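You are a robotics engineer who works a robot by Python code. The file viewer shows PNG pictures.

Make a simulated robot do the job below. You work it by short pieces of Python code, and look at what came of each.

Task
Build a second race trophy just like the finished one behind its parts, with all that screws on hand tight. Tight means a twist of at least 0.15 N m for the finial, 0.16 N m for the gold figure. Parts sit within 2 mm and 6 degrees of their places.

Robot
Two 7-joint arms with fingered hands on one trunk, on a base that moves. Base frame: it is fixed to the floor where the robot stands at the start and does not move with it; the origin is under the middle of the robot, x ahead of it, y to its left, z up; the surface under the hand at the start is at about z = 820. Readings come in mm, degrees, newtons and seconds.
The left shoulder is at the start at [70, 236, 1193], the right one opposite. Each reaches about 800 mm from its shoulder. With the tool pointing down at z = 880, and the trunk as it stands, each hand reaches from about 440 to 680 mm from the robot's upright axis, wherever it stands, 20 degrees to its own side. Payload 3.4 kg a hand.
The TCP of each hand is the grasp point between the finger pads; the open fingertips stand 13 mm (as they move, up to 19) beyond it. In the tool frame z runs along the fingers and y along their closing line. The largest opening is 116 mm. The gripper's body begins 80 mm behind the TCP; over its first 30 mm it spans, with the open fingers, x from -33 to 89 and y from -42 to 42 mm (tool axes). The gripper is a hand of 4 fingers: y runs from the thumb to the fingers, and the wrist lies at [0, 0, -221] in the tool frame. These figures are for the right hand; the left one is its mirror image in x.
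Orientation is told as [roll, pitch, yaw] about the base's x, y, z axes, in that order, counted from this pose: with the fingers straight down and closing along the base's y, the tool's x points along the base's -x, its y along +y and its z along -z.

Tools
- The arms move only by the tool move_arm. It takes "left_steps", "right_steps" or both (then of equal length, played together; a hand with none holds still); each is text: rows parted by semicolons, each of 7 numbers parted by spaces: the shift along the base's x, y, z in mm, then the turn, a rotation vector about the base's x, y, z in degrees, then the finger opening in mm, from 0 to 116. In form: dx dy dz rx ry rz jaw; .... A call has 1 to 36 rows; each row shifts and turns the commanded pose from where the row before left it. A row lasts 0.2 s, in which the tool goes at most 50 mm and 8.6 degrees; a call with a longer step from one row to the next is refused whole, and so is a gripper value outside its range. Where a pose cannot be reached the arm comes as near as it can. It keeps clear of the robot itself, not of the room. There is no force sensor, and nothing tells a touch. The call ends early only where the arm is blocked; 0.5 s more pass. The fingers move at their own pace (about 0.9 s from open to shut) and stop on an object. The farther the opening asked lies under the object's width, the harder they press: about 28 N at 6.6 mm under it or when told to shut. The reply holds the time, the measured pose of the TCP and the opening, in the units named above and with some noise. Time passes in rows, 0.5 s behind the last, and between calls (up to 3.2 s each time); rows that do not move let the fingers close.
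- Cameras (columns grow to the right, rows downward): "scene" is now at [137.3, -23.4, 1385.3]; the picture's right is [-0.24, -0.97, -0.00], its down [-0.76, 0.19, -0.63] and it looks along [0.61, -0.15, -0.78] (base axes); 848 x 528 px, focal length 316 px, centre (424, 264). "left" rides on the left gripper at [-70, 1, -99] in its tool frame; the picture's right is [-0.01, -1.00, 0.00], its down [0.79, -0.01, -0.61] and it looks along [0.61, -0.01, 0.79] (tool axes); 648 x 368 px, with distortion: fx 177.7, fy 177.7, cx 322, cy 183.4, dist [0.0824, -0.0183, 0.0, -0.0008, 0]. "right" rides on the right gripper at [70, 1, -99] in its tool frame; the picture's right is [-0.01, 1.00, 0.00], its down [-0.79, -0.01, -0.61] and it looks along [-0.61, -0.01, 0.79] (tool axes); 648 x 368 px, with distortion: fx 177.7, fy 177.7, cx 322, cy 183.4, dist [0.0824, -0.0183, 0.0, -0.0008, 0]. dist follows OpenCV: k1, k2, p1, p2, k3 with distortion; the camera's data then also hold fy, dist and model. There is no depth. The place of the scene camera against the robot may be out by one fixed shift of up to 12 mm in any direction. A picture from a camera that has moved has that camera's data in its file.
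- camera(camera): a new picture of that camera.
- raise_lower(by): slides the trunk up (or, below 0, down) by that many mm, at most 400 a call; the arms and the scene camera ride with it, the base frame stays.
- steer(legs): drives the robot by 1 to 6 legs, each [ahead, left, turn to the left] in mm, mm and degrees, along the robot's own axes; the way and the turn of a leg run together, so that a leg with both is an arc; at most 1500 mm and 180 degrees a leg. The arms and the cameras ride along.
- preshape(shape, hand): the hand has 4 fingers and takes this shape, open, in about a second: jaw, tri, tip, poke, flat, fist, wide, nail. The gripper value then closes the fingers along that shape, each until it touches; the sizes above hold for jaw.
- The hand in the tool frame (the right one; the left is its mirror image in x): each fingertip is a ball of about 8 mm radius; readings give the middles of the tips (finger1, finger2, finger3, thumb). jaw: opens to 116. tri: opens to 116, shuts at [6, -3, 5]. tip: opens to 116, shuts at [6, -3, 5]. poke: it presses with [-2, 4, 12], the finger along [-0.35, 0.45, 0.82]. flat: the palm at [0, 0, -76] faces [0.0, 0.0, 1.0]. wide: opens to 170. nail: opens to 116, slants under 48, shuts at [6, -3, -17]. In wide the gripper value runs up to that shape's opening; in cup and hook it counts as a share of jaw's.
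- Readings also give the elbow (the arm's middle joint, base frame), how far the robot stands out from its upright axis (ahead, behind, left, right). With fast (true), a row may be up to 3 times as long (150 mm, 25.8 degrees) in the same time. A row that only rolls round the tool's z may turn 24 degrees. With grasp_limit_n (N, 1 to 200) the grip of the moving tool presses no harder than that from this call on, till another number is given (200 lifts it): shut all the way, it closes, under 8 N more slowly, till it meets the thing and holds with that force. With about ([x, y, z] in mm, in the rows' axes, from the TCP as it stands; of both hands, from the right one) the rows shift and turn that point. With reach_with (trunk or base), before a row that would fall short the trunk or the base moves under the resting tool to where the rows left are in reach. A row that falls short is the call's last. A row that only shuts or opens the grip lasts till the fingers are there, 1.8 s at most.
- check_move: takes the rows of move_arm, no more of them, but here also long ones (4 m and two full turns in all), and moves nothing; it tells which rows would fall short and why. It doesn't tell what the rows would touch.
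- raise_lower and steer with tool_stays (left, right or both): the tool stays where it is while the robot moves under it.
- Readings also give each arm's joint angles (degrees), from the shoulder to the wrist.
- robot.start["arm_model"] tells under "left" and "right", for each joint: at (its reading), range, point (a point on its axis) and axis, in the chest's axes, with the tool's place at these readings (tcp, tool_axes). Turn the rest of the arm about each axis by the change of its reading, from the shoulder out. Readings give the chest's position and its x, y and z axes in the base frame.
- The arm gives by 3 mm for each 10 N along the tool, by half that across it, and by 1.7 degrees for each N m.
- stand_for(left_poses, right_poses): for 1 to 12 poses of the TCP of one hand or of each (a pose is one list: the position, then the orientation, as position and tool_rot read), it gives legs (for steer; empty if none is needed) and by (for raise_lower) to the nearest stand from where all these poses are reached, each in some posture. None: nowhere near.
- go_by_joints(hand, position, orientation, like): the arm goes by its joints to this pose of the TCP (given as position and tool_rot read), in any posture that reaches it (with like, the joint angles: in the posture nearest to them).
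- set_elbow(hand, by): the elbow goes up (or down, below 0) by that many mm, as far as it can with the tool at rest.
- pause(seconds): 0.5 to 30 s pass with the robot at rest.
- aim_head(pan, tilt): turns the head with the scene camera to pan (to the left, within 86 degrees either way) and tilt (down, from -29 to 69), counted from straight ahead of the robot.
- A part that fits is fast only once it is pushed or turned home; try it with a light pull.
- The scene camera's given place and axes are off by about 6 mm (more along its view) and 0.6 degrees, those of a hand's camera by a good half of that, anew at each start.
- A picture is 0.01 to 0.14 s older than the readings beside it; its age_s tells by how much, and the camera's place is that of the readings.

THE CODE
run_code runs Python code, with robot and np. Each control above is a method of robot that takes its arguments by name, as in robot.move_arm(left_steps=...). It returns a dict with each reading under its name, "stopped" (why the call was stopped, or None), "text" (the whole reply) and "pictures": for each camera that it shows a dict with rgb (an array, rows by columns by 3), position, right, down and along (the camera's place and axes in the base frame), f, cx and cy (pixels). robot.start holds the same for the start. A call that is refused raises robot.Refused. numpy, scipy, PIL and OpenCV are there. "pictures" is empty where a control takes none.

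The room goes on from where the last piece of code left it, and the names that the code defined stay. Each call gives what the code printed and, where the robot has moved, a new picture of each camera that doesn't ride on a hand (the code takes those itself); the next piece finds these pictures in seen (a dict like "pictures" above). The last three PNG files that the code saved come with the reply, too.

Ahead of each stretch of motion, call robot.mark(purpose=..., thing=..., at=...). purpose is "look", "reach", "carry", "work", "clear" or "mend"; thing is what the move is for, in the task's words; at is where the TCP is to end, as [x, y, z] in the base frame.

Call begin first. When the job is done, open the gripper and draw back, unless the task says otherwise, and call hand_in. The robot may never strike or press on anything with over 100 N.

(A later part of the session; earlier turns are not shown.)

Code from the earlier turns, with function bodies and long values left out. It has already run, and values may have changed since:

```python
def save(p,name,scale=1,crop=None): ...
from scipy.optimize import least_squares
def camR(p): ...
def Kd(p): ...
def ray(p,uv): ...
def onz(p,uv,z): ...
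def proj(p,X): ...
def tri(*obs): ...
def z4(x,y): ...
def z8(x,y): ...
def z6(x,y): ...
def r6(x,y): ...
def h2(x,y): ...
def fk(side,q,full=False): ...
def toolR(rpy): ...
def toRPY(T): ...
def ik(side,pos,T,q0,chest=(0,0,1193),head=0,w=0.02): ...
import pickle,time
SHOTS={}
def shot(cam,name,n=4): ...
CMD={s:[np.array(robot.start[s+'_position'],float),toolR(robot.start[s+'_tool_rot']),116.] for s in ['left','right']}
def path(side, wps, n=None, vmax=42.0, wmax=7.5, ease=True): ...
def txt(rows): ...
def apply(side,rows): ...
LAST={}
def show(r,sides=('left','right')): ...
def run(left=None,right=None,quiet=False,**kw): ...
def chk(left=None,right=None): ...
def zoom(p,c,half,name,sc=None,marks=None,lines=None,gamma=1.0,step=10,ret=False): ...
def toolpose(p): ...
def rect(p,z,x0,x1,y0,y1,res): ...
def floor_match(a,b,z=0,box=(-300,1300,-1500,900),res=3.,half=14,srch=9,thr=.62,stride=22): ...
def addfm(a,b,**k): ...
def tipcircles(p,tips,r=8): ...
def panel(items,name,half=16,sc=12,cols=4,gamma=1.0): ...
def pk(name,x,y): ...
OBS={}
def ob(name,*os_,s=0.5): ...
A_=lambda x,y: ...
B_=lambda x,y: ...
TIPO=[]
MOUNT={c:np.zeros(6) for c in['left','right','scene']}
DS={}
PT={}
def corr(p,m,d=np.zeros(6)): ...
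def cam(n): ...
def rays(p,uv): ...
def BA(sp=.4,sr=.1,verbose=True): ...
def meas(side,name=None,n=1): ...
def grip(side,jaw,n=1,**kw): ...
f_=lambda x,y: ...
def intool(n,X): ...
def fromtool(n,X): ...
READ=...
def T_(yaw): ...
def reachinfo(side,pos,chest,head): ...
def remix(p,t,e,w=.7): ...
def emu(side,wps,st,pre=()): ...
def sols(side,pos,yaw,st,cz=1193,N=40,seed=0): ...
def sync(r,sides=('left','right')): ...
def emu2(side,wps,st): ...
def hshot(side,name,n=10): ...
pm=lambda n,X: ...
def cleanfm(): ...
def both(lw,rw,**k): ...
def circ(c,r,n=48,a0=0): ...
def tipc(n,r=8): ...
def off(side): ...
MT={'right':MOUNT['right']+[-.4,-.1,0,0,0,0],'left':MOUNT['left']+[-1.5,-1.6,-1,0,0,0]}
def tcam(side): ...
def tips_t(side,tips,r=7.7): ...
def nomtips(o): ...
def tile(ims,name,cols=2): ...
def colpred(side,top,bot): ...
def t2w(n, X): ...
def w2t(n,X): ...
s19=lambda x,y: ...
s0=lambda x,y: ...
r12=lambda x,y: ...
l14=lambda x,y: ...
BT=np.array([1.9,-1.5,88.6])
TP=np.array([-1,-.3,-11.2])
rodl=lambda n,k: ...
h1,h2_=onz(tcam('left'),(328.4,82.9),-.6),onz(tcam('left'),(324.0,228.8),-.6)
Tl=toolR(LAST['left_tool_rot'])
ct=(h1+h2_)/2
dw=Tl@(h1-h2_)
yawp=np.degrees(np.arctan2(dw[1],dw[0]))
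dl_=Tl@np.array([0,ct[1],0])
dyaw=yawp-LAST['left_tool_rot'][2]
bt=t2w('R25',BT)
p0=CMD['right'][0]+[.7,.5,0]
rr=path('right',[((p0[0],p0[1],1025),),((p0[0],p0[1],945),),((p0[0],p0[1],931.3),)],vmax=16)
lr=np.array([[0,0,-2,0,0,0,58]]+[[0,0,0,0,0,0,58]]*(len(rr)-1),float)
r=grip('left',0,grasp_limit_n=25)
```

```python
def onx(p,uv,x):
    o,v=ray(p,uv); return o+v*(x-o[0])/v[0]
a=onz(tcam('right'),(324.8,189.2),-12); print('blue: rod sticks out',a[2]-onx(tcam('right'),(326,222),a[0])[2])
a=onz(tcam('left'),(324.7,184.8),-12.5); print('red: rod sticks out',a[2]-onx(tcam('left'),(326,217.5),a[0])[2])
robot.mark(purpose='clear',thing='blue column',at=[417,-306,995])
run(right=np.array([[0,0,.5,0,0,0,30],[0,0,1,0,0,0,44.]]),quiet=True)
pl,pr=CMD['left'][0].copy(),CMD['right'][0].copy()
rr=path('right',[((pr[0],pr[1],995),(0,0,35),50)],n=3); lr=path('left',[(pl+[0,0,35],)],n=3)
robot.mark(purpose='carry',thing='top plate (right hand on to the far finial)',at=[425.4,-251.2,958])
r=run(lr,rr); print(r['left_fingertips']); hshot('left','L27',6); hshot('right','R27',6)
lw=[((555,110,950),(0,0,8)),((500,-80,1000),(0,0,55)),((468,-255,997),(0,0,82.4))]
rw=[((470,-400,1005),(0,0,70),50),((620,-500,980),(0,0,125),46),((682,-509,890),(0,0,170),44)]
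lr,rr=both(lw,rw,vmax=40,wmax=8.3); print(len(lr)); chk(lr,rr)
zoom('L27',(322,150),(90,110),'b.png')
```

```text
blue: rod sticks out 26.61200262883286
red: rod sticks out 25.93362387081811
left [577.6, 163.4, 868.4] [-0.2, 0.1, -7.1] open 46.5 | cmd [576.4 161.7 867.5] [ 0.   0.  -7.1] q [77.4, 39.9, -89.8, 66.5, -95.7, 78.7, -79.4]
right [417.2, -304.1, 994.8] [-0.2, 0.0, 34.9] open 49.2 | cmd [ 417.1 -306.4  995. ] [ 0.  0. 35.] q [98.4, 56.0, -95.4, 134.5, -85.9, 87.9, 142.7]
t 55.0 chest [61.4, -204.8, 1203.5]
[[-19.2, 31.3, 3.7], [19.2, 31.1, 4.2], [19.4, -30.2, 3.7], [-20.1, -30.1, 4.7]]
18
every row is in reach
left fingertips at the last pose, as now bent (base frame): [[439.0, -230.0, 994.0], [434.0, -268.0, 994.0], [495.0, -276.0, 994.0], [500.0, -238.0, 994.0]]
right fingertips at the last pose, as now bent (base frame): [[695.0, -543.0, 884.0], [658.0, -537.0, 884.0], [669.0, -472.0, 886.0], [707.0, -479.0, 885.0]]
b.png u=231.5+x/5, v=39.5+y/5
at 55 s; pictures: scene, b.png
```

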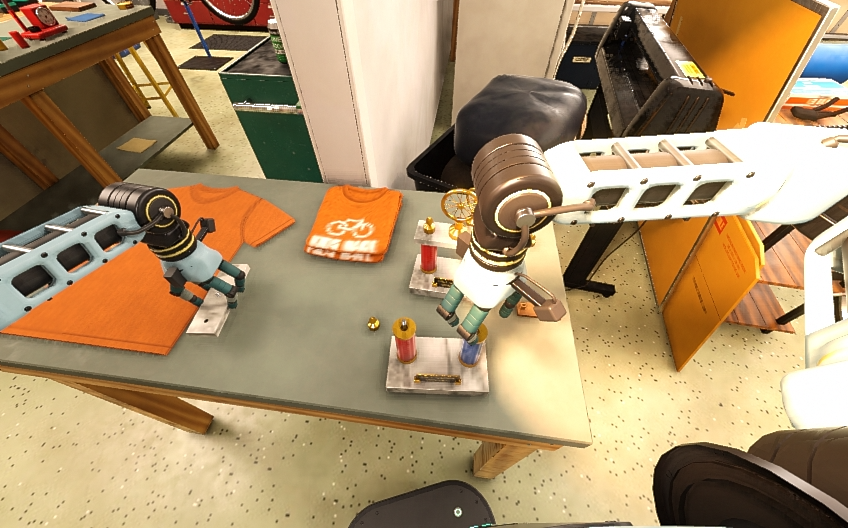

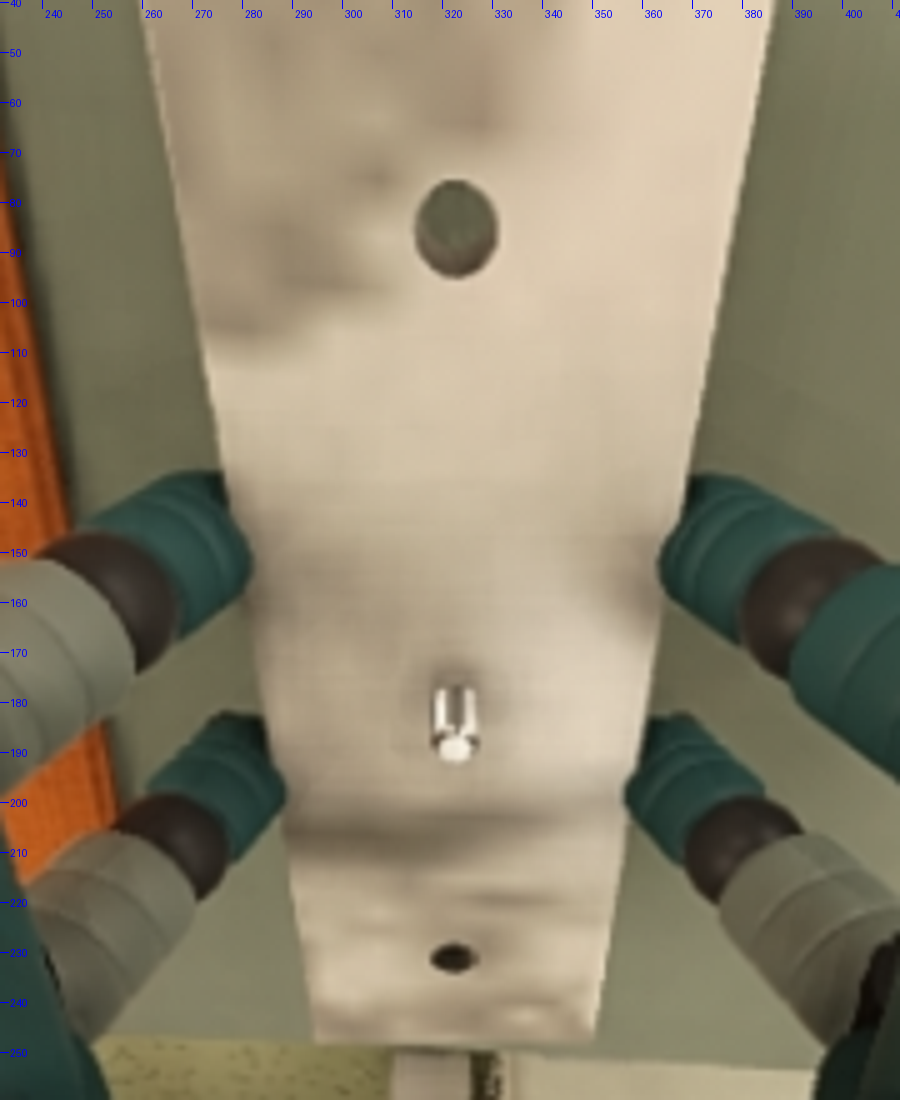

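```python
r=run(lr,rr); print(r['left_fingertips'])
hshot('left','L28',12); hshot('right','R28',12); shot('scene','S28',10)
zoom('L28',(300,150),(110,110),'b.png',marks=proj(cam('L28'),[PT['rodLtop'],PT['rodRtop']]))
save(SHOTS['L28'],'l.png',2)
zoom('R28',(324,120),(45,55),'a.png',marks=proj(cam('R28'),[PT['fin2tip']]),step=5)
```

```text
left [470.1, -254.1, 997.9] [0.2, 0.1, 82.4] open 46.5 | cmd [ 468. -255.  997.] [ 0.   0.  82.4] q [89.4, -4.6, -85.5, 80.5, -91.3, 94.3, 68.0]
right [681.4, -507.5, 889.5] [-0.2, -0.1, 170.2] open 43.2 | cmd [ 682. -509.  890.] [  0.   0. 170.] q [82.9, 50.4, -94.8, 61.3, -88.9, 78.7, -59.7]
t 59.9 chest [61.4, -207.1, 1199.5]
[[-19.2, 31.3, 3.7], [19.2, 31.1, 4.2], [19.4, -30.2, 3.7], [-20.1, -30.1, 4.7]]
b.png u=189.5+x/5, v=39.5+y/5
a.png u=278.5+x/10, v=64.5+y/10
at 60 s; pictures: scene, b.png, l.png, a.png
```

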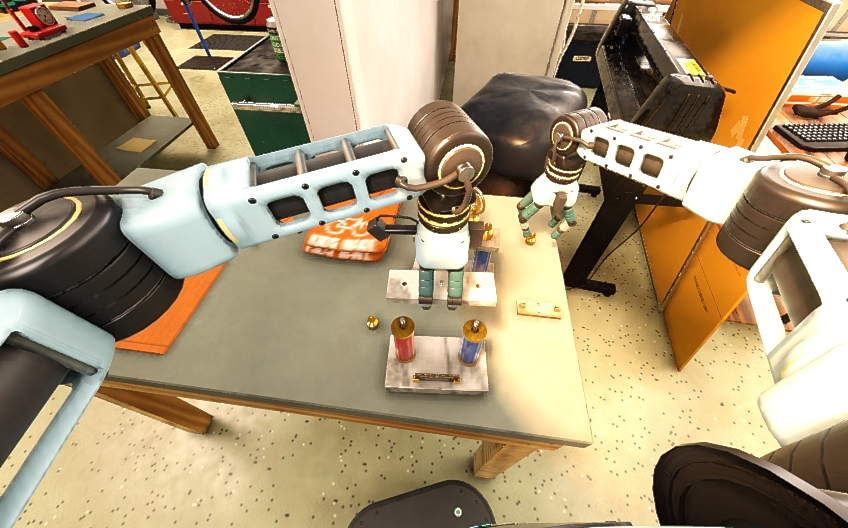

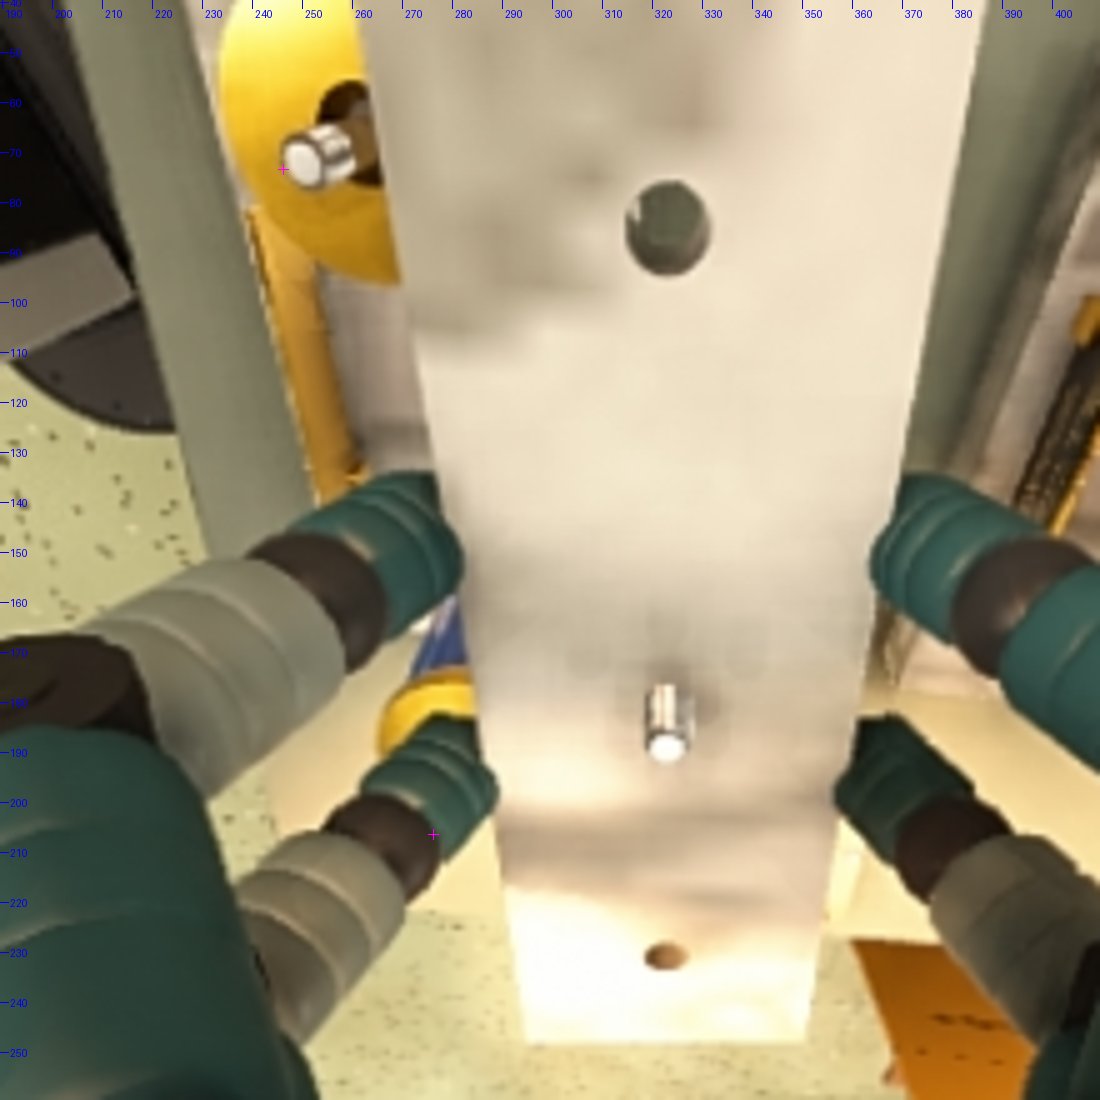

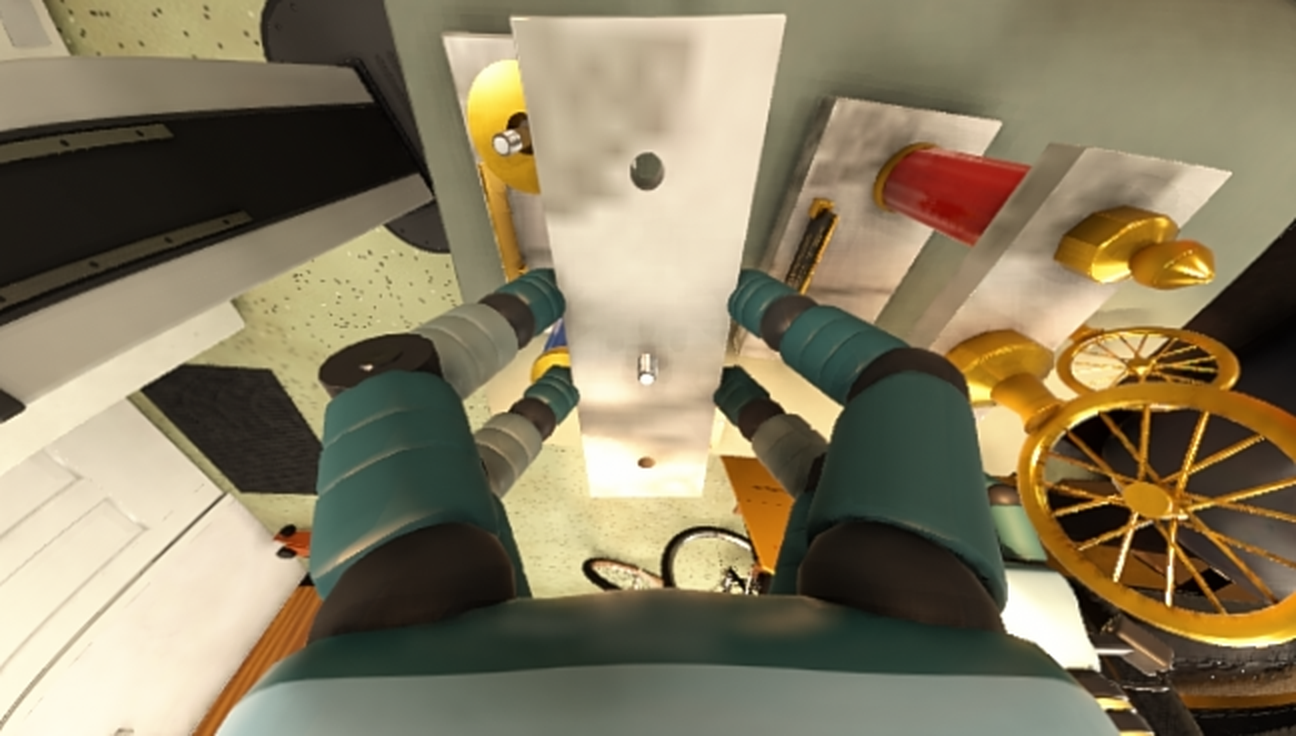

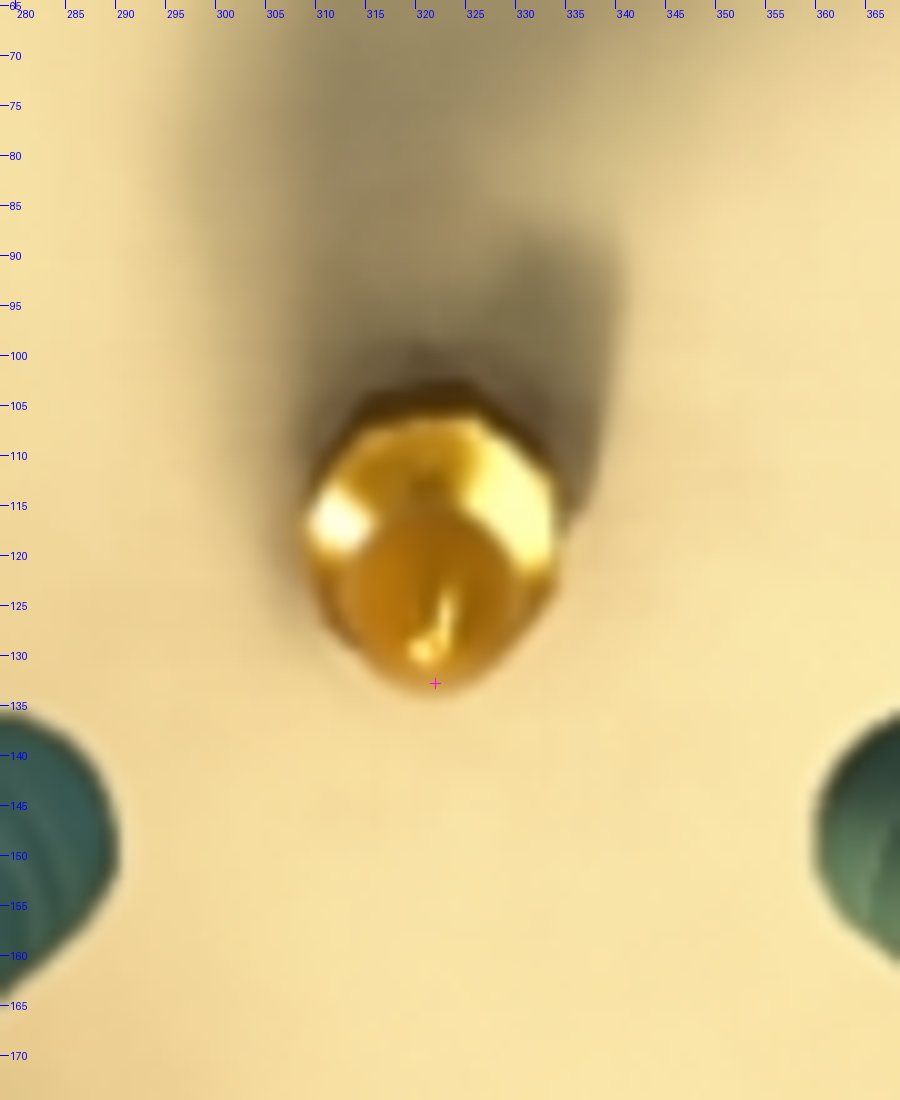

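```python
items=[pm('L28',PT[k]) for k in['rodLtop','baseFL','modelFL','mnpTL','modelFR']]+[('L28',(323,85)),('L28',(323,231))]+[pm('S28',PT[k]) for k in['rodLtop','rodRtop']]+[('S28',(405,284)),('S28',(480,286)),('S28',(441,284))]
panel(items,'a.png',half=15,sc=12)
```

```text
at 60 s; pictures: a.png
```

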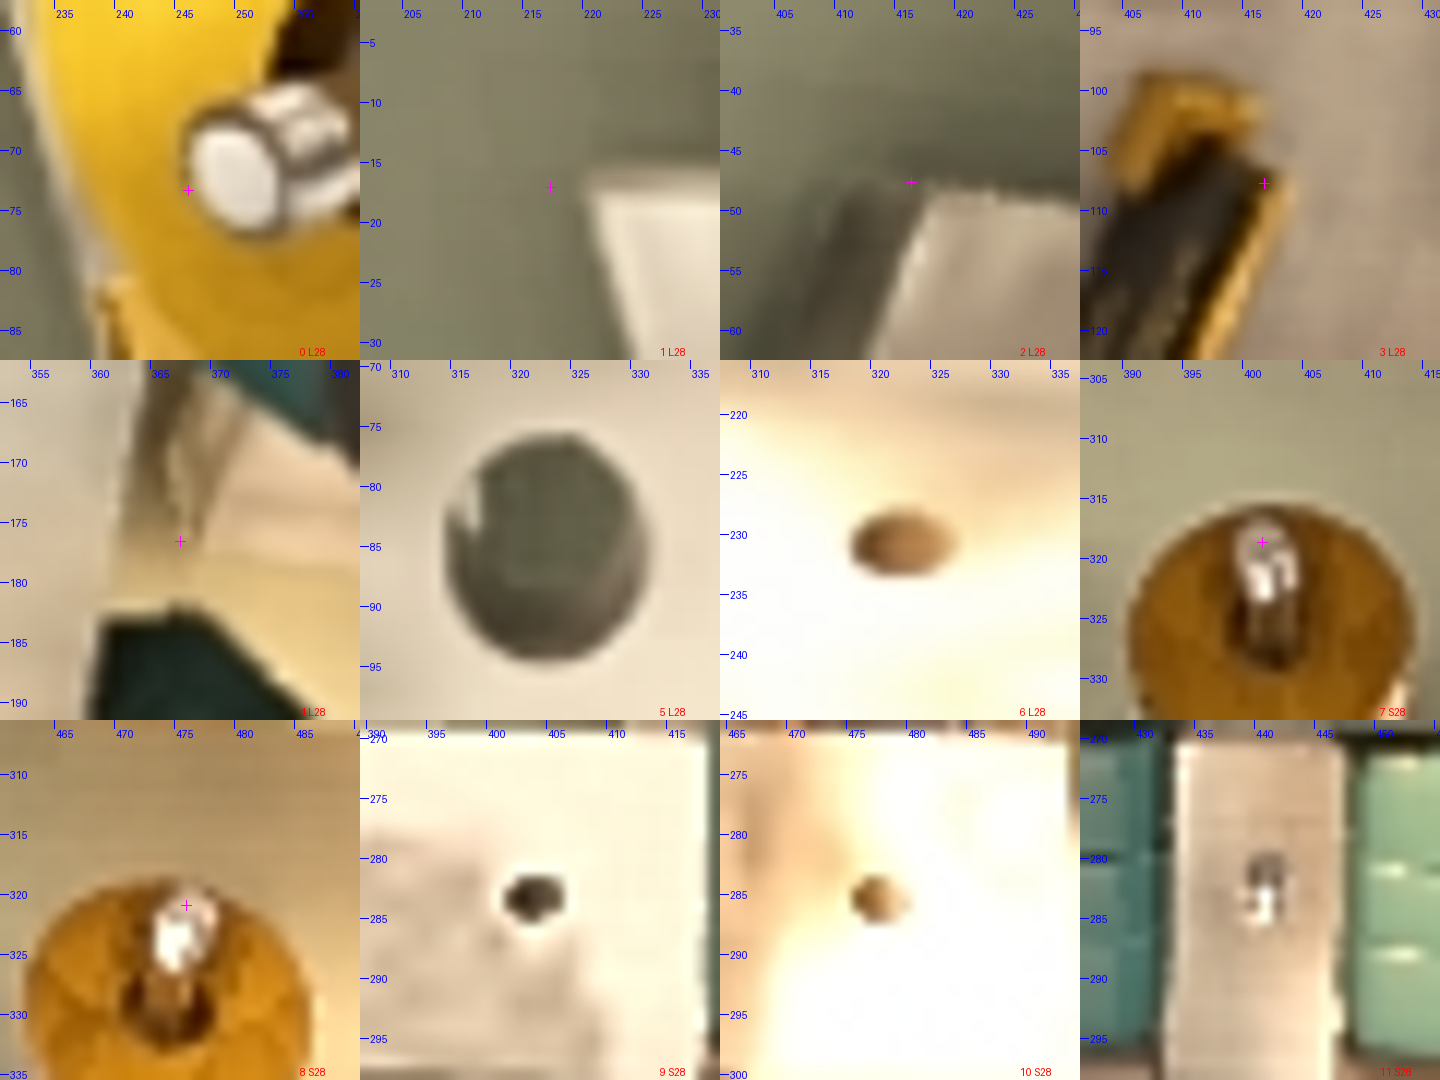

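```python
ob('rodLtop',A_(234,183),('L21',(326,217.5)),('L18',(345.4,128)),s=.4); ob('rodLtop',A_(1261,539),s=.6); ob('rodRtop',A_(190,903),s=.7)
ob('rodLfoot',('L18',(337.3,100.7)),s=.7); ob('rodRtop',('R26',(326,222)),('R23',(347.3,125))); ob('rodRfoot',('R23',(339.2,98.4)),s=.7)
ob('baseFL',A_(590,184),s=.7); ob('modelFL',A_(932,192),s=.7); ob('mnpTL',A_(1285,180))
ob('heldN',A_(547,549),A_(533,898),s=.3); ob('heldF',A_(903,543),A_(880,900),s=.3)
ob('phN',('S19',(184.5+347/12,261.5+792/12)),('S0',(253.5+322/12,250.5+738/12)),('R12',(497.5+915/12,158.5+267/12)),('L23',(319.3,192.7)),('L24',(324.0,228.8)),s=.3)
ob('phF',('S19',(184.5+623/12,261.5+235/12)),('S0',(253.5+411/12,250.5+220/12)),('R12',(497.5+266/12,158.5+590/12)),('L23',(319.4,65.4)),('L24',(328.4,82.9)),s=.3)
for q in nomtips(76): TIPO.append(('L23',np.array(q),proj(tcam('left'),q)[0]))
addfm('L28','L0'); addfm('L28','L12'); addfm('L28','S0'); cleanfm()
t0=time.time(); BA(sp=.7,verbose=False); print(time.time()-t0)
print({c:np.round(m,2).tolist() for c,m in MOUNT.items()},MT)
for k in['rodLtop','rodRtop','heldN','heldF','phN','phF','baseFL']: print(k,PT[k],{n:np.round(proj(cam(n),PT[k])[0]-o[0],1).tolist() for n,o in OBS[k].items()})
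for n in DS: 
    if n[0]=='L' or n=='S28': print(n,np.round(DS[n],2).tolist())
for a,b in[('rodLtop','rodRtop'),('rodLfoot','rodRfoot'),('heldN','heldF'),('phN','phF')]:
    d=PT[a]-PT[b]; print(a,np.linalg.norm(d),np.degrees(np.arctan2(d[1],d[0])))
```

```text
74.50317072868347
{'left': [-1.49, 0.8, 3.06, 0.15, 0.1, 0.2], 'right': [-0.96, 0.23, 1.02, -0.08, -0.15, 0.21], 'scene': [3.72, 6.05, 6.81, 0.5, 0.11, 0.39]} {'right': array([-1.2,  0.1, -0.2, -0.1, -0.2,  0.1]), 'left': array([-1.9,  0.7,  2.4,  0.2,  0.1,  0.2])}
rodLtop [ 432.9 -195.9  968.4] {'L12': [0.1, 0.1], 'R12': [-0.2, -0.1], 'S12': [-0.5, -0.5], 'L0': [0.2, -0.0], 'R11': [0.8, 0.4], 'L14': [-0.9, 0.9], 'S14': [0.0, -0.1], 'L28': [0.0, 0.0], 'L21': [-0.0, -0.1], 'L18': [0.1, 0.0], 'S28': [0.2, -0.0]}
rodRtop [ 419.  -304.7  968.7] {'R6': [0.1, -0.1], 'L0': [-0.1, 0.3], 'S0': [0.6, -1.0], 'L12': [0.6, 0.1], 'S12': [0.0, 0.1], 'R11': [1.4, -0.5], 'L14': [0.0, -0.8], 'S14': [0.1, -0.4], 'S28': [-0.0, 0.1], 'R26': [-0.1, 0.2], 'R23': [0.2, 0.6]}
heldN [ 475.5 -202.5  997.2] {'L28': [0.0, 0.0], 'S28': [-0.1, 0.0]}
heldF [ 461.7 -311.7  997.3] {'L28': [-0.0, -0.0], 'S28': [0.0, -0.0]}
phN [519.7 169.6 833.7] {'S19': [-0.0, -0.0], 'S0': [-0.2, 0.2], 'R12': [-0.3, 0.1], 'L23': [0.0, 0.1], 'L24': [0.1, 0.0]}
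phF [628.7 156.8 834.1] {'S19': [0.0, 0.0], 'S0': [-0.2, 0.1], 'R12': [0.1, -0.0], 'L23': [0.1, -0.1], 'L24': [-0.0, 0.0]}
baseFL [ 377.9 -157.2  842.9] {'R6': [-0.0, -0.1], 'L0': [-0.4, -0.7], 'R0': [-0.2, 0.2], 'S0': [0.6, 0.2], 'R9': [-0.3, -0.2], 'R8': [0.1, 0.3], 'L12': [0.1, -0.2], 'S12': [0.1, 0.2], 'L28': [-0.6, 0.0]}
L0 [-0.58, -0.02, 0.27, -0.01, 0.04, -0.06]
L12 [-0.0, -0.15, 0.12, 0.0, -0.03, 0.03]
L14 [-0.67, 0.12, -0.61, -0.02, 0.01, 0.01]
L18 [-0.04, -0.35, 0.06, -0.03, 0.01, 0.01]
L21 [0.39, 0.21, -0.48, 0.01, -0.02, -0.0]
L23 [0.11, -0.68, 0.33, -0.03, 0.01, 0.0]
L24 [-0.22, -0.43, 0.14, -0.01, 0.01, 0.02]
L28 [-0.37, -0.2, 0.24, 0.01, 0.05, 0.0]
S28 [-0.04, 0.02, -0.0, -0.0, 0.01, 0.01]
rodLtop 109.70978551507262 82.68910208430049
rodLfoot 110.3208560937451 82.53884709276231
heldN 110.03711101896309 82.83166822831484
phN 109.67652586744913 173.31354027929942
at 60 s; pictures: none, as the robot has not moved
```

```python
MT['left']=MOUNT['left']+[-.2,0,-.3,0,0,0]; MT['right']=MOUNT['right']+[-.3,-.1,-.3,0,0,0]
d=(PT['rodLtop']+PT['rodRtop']-PT['heldN']-PT['heldF'])/2; d[2]=-11; print(d, off('left'))
robot.mark(purpose='carry',thing='top plate',at=[425.9,-250.3,958])
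r=run(left=path('left',[(CMD['left'][0]+d+[.5,.3,0],(0,0,82.2))],n=4))
hshot('left','L29',12); shot('scene','S29',10)
HN,HF=w2t('L28',PT['heldN']),w2t('L28',PT['heldF']); print(HN,HF); print(t2w('L29',HN),t2w('L29',HF))
zoom('L29',(323,83),16,'a.png',sc=22,step=5,lines=[proj(tcam('left'),circ(HN+[0,0,17.7],2.8)),proj(tcam('left'),circ(HN,4))],marks=proj(cam('L29'),[PT['rodLtop']]))
zoom('S29',(440,325),(70,60),'b.png',marks=proj(cam('S29'),[[*PT[k][:2],986.2] for k in['rodLtop','rodRtop']]),step=5,sc=9)
save(SHOTS['L29'],'l.png',2)
```

```text
[-42.7   6.8 -11. ] [-2.1 -0.9 -0.9]
left [426.5, -245.9, 986.3] [0.0, 0.0, 82.2] open 46.5 | cmd [ 425.8 -247.9  986. ] [ 0.   0.  82.2] q [88.0, -0.3, -86.5, 93.3, -91.9, 93.4, 76.1]
t 61.2 chest [61.3, -207.1, 1199.5]
[-52.6   0.9   0.5] [57.4  0.2  0.5]
[ 432.6 -194.2  985.6] [ 418.3 -303.3  985.5]
a.png u=306.5+x/22, v=66.5+y/22
b.png u=369.5+x/9, v=264.5+y/9
at 61 s; pictures: scene, a.png, b.png, l.png
```

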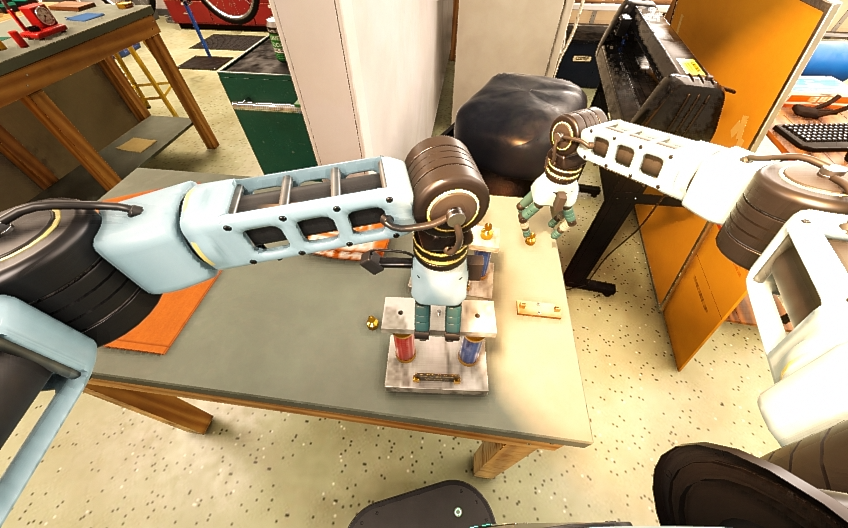

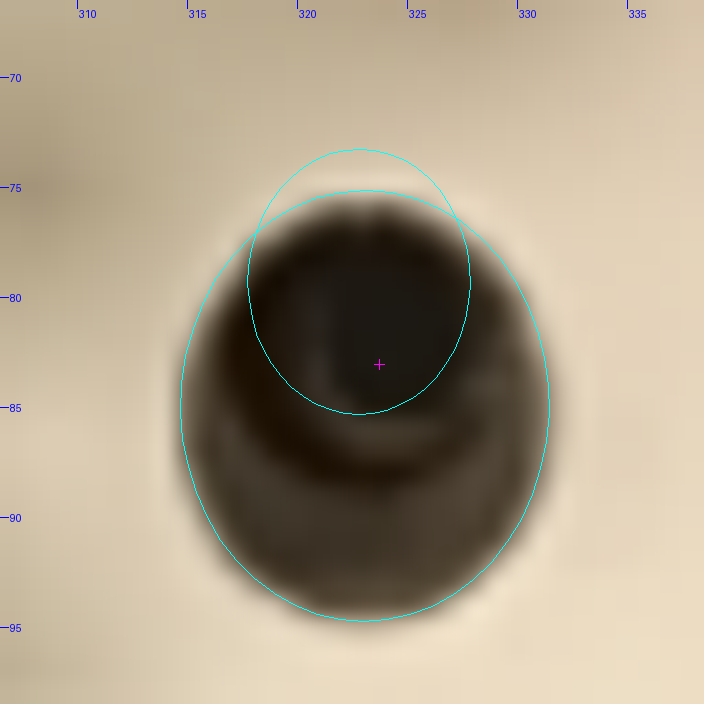

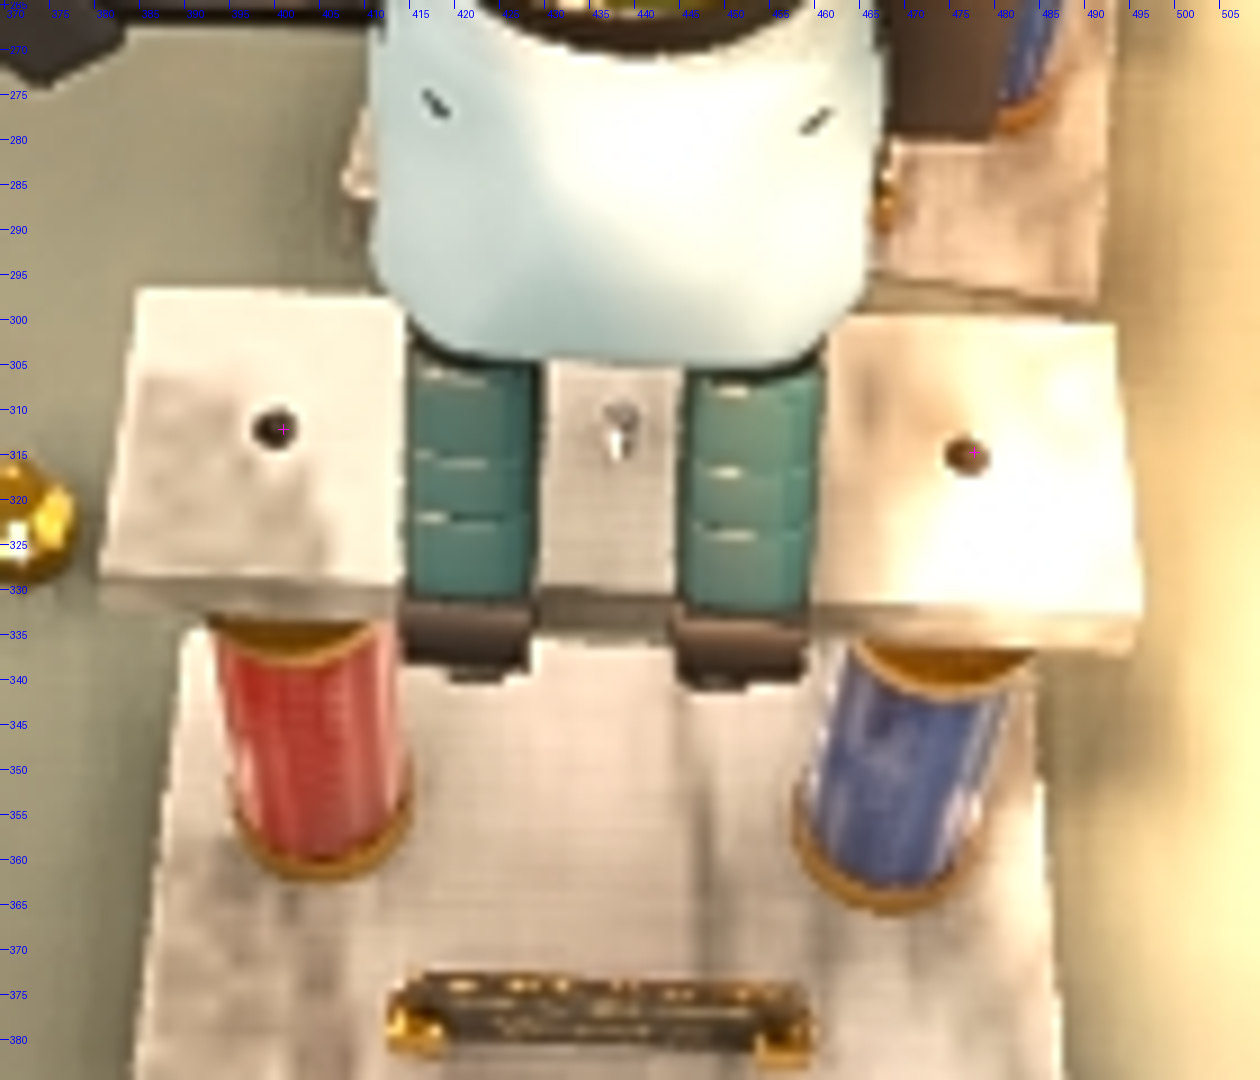

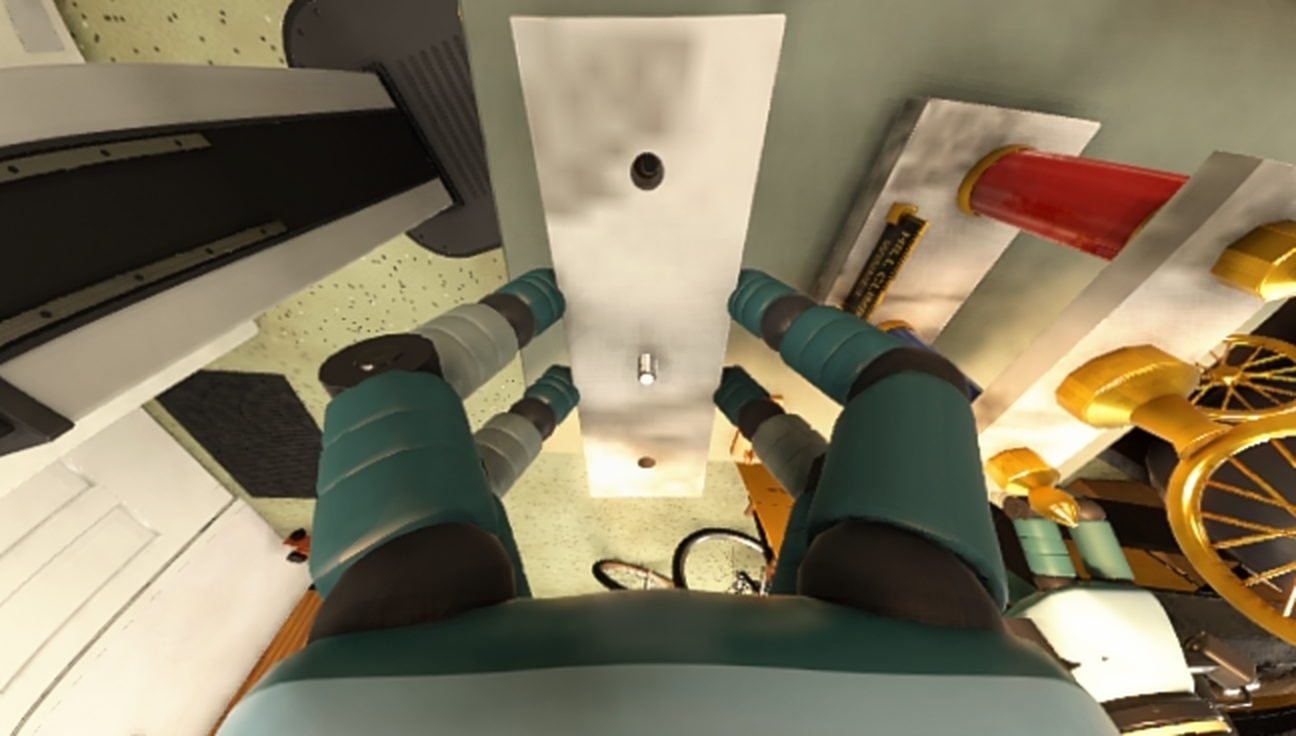

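```python
p0=CMD['left'][0]+[.9,-1.2,0]
r=run(left=path('left',[(p0,),(p0+[0,0,-11],)],n=4)[:]); print(r['left_fingertips'])
hshot('left','L30',12); shot('scene','S30',10)
zoom('L30',(323,150),(60,100),'a.png',sc=5,gamma=.7,marks=proj(tcam('left'),[HN,HF]))
zoom('S30',(440,325),(70,60),'b.png',marks=proj(cam('S30'),[[*PT[k][:2],975] for k in['rodLtop','rodRtop']]),step=5,sc=9)
```

```text
left [427.4, -246.5, 975.3] [0.1, -0.1, 82.1] open 46.5 | cmd [ 426.7 -249.1  975. ] [ 0.   0.  82.2] q [87.2, -0.6, -87.6, 92.8, -92.8, 92.5, 75.8]
t 62.4 chest [61.4, -207.1, 1199.5]
[[-19.2, 31.3, 3.7], [19.2, 31.1, 4.2], [19.4, -30.2, 3.7], [-20.1, -30.1, 4.7]]
a.png u=262.5+x/5, v=49.5+y/5
b.png u=369.5+x/9, v=264.5+y/9
at 62 s; pictures: scene, a.png, b.png
```

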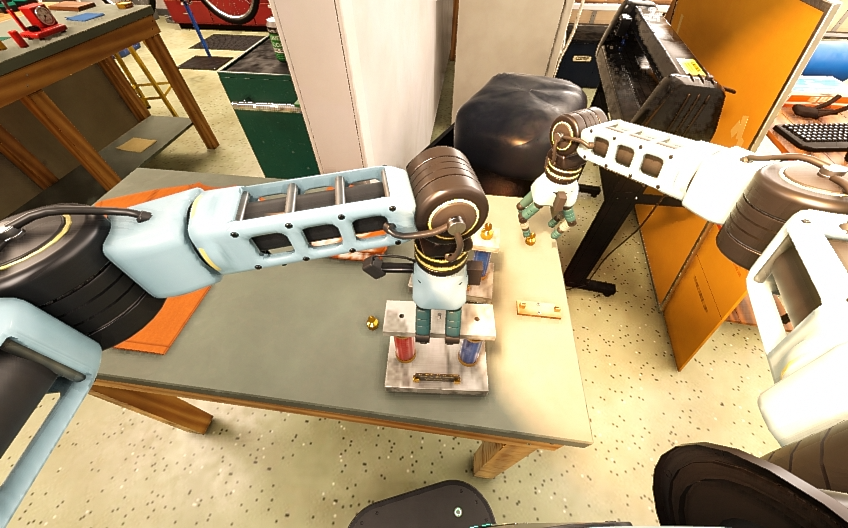

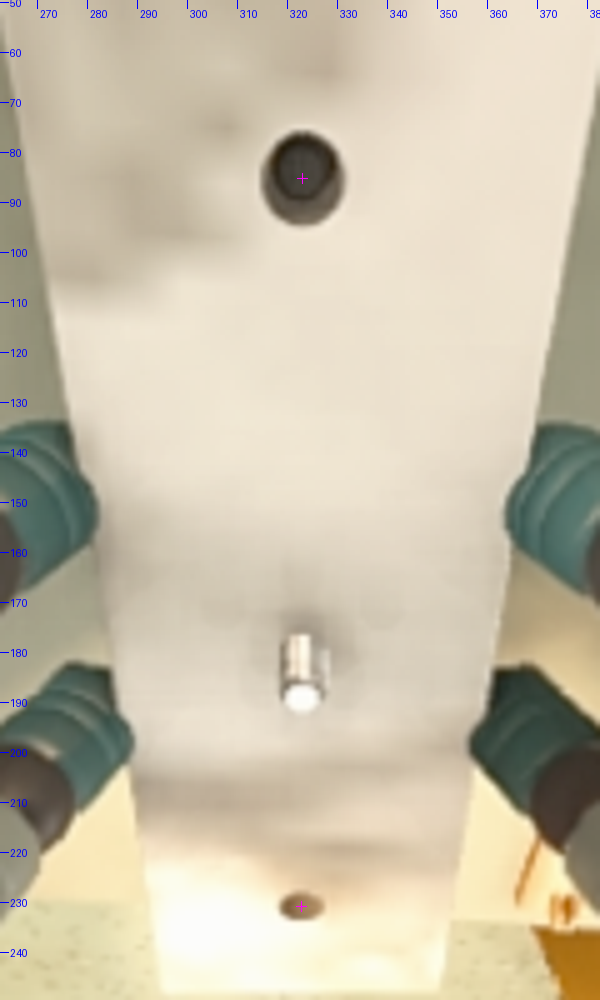

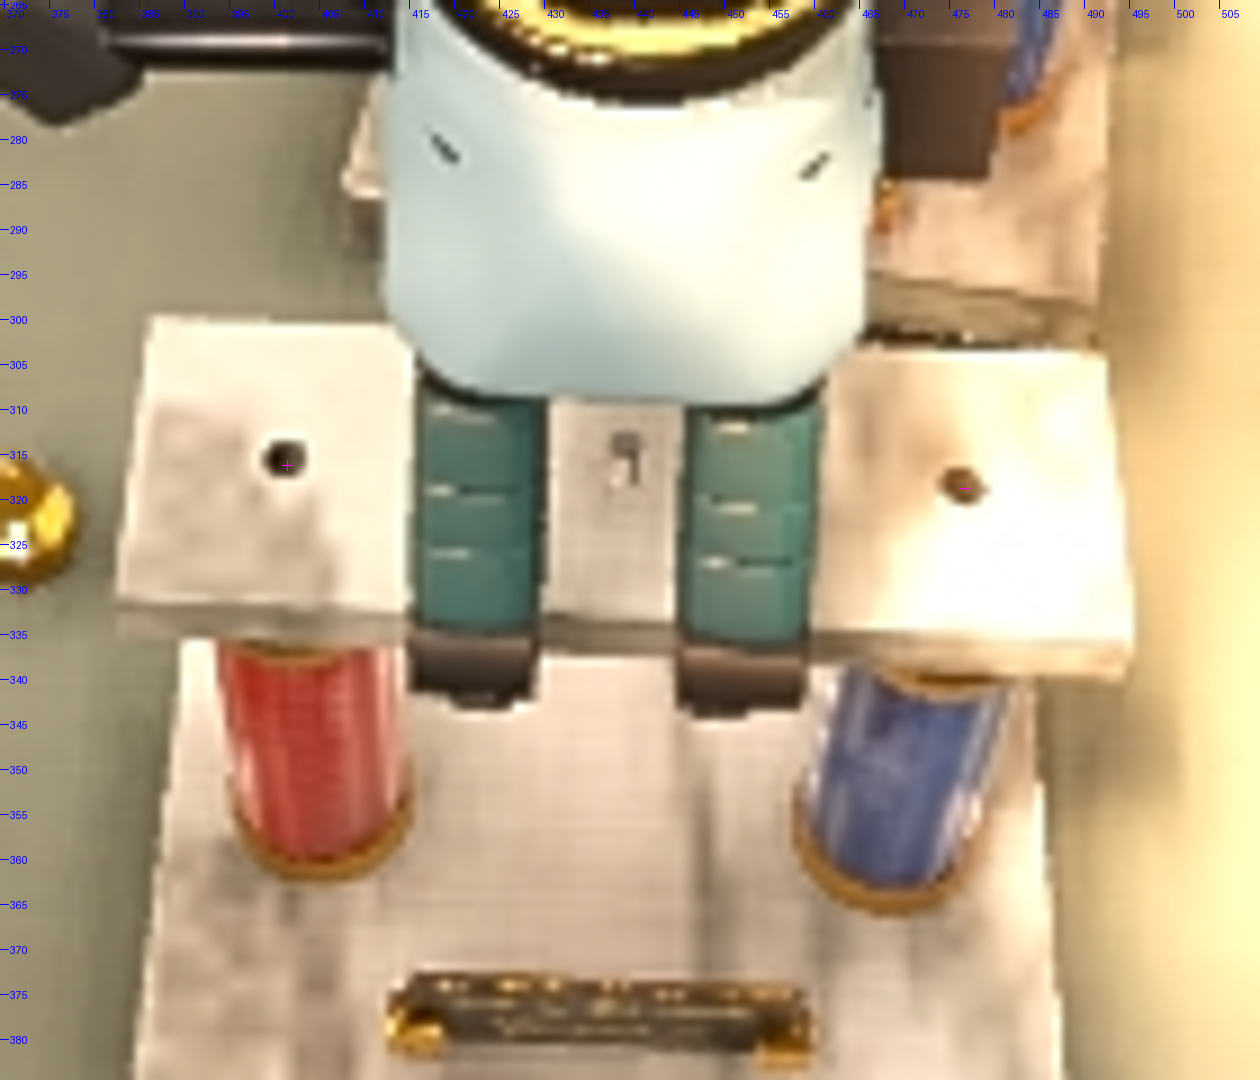

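```python
def octa(c,R,a0,z): return circ([c[0],c[1],z],R,8,np.radians(a0))
def finlines(p,c,R,a0,z0,h,sgn=1):
    return [proj(p,octa(c,R,a0,z0)),proj(p,octa(c,R,a0,z0+sgn*h))]
c28=cam('R28'); g=lambda x,y:np.array([278.5+x/10,64.5+y/10])
bot=[g(362,394),g(472,378)]; top=[g(366,433),g(476,416),g(554,486),g(558,588),g(305,520)]
def fit(x):
    c=x[:2];R,a0,h=x[2:5]; B=proj(c28,octa(c,R,a0,819.5)); Tt=proj(c28,octa(c,R,a0,819.5+h))
    return np.concatenate([B[np.argmin(np.linalg.norm(B-b,axis=1))]-b for b in bot]+[Tt[np.argmin(np.linalg.norm(Tt-b,axis=1))]-b for b in top])
best=min((least_squares(fit,[700,-509,11.3,a,12]) for a in range(0,45,9)),key=lambda s:s.cost); print(np.round(best.x,2).tolist(),best.cost); F2=best.x
zoom('R28',(322,118),22,'a.png',sc=18,step=5,lines=finlines(c28,F2[:2],F2[2],F2[3],819.5,F2[4]))
# the finished trophy's left finial from the side
zoom('L28',(568,125),(45,30),'b.png',sc=13,step=5)
zoom('L15',(361,112),20,'c.png',sc=18,step=5,marks=proj(cam('L15'),[PT['fin1tip']]))
print(PT['fin1tip'],PT['fin2tip'])
```

```text
[700.28, -509.39, 11.54, 19.36, 11.63] 0.6046302646005419
a.png u=299.5+x/18, v=95.5+y/18
b.png u=522.5+x/13, v=94.5+y/13
c.png u=340.5+x/18, v=91.5+y/18
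[ 507.6 -132.6  853.3] [ 699.5 -508.8  853.8]
at 62 s; pictures: a.png, b.png, c.png
```

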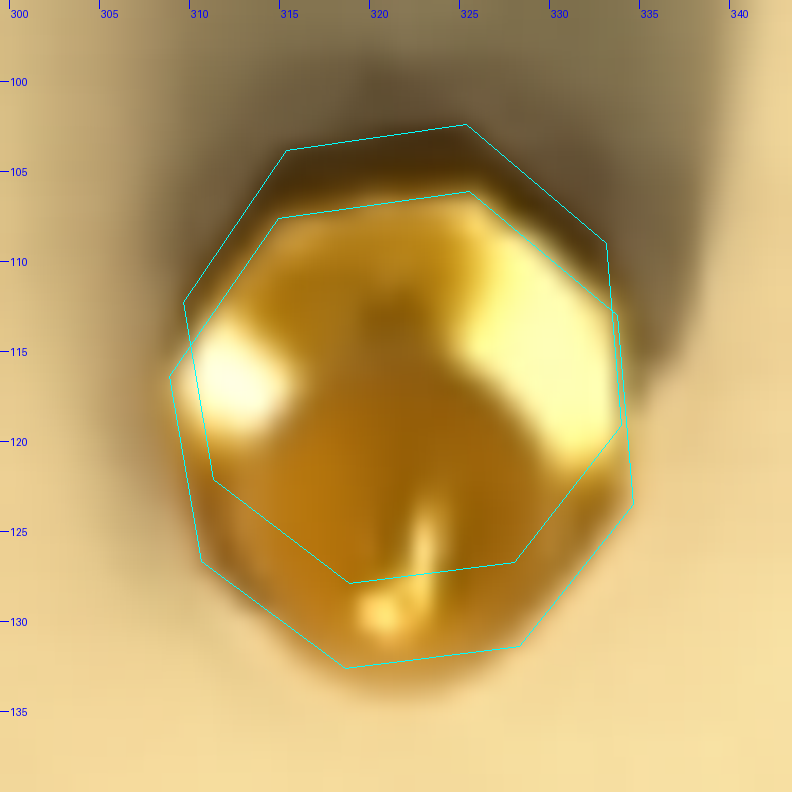

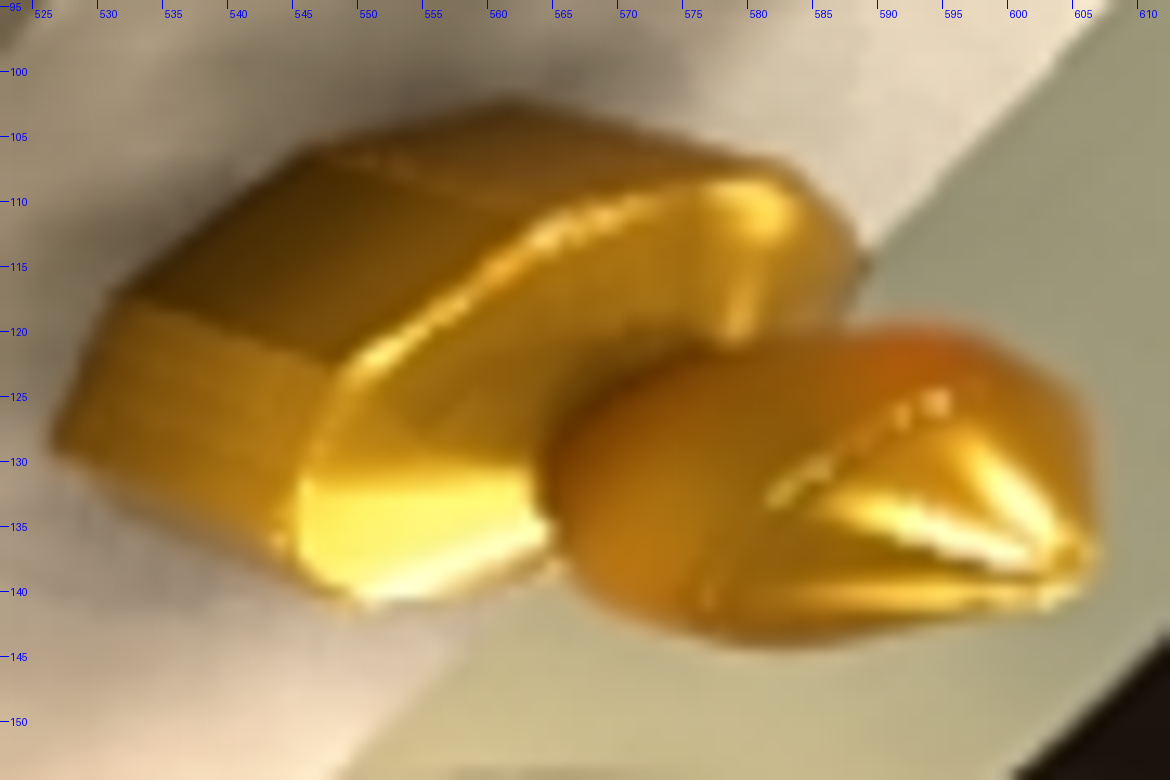

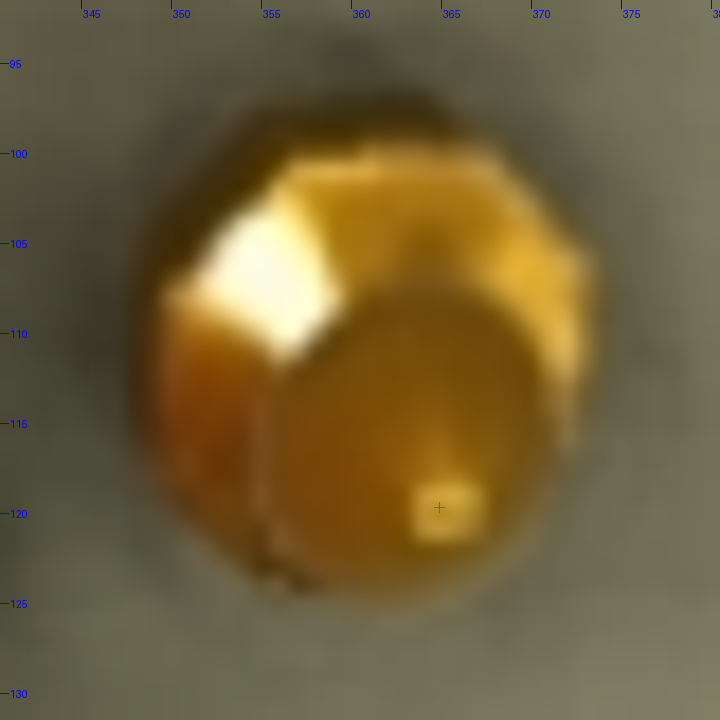

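```python
ft=w2t('R28',[F2[0],F2[1],819.5]); fw=np.array(READ['R28'][0])+toolR(READ['R28'][1])@ft; print(ft,fw)
yaw2=176.9; tr=fw-T_(yaw2)@np.array([19,0,0]); tr[2]=833.2; print(tr,off('right'))
o_=np.array([0,-1.2,0])
rw=[(tr+o_+[0,0,25],(0,0,yaw2),36),(tr+o_,None,34)]
p0=CMD['left'][0]; lw=[((p0[0],p0[1],955.3),)]
rr=path('right',rw,vmax=16); lr=path('left',lw,n=len(rr))
r=run(lr,rr); print(r['left_fingertips'],r['right_fingertips'])
hshot('left','L31',10); hshot('right','R31',12); shot('scene','S31',8)
zoom('L31',(323,150),(60,100),'a.png',sc=5,gamma=.7,marks=proj(tcam('left'),[HN,HF]))
zoom('R31',(325,150),(45,40),'b.png',sc=11,step=5,lines=[proj(tcam('right'),octa([19,0],11.5,22.5,z)) for z in(13.5,1.9)]+tips_t('right',r['right_fingertips']))
```

```text
[19.6 -2.1 69.6] [ 701.  -508.5  819.9]
[ 682.  -507.5  833.2] [ 0.6 -1.6  0.4]
left [426.9, -248.4, 958.4] [0.1, 0.1, 82.2] open 46.5 | cmd [ 426.7 -249.1  955.3] [ 0.   0.  82.2] q [85.6, -0.5, -89.4, 92.7, -94.4, 90.6, 75.7]
right [682.8, -506.8, 833.4] [-0.3, 0.1, 177.0] open 36.0 | cmd [ 682.  -508.7  833.2] [  0.    0.  176.9] q [76.6, 46.6, -95.1, 55.0, -88.9, 72.2, -68.8]
t 63.8 chest [60.5, -207.1, 1199.1]
[[-19.2, 31.3, 3.7], [19.2, 31.1, 4.2], [19.4, -30.2, 3.7], [-20.1, -30.1, 4.7]] [[18.6, 25.0, 4.1], [-19.2, 24.7, 4.0], [-18.9, -24.5, 4.5], [19.1, -25.0, 3.9]]
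a.png u=262.5+x/5, v=49.5+y/5
b.png u=279.5+x/11, v=109.5+y/11
at 64 s; pictures: scene, a.png, b.png
```

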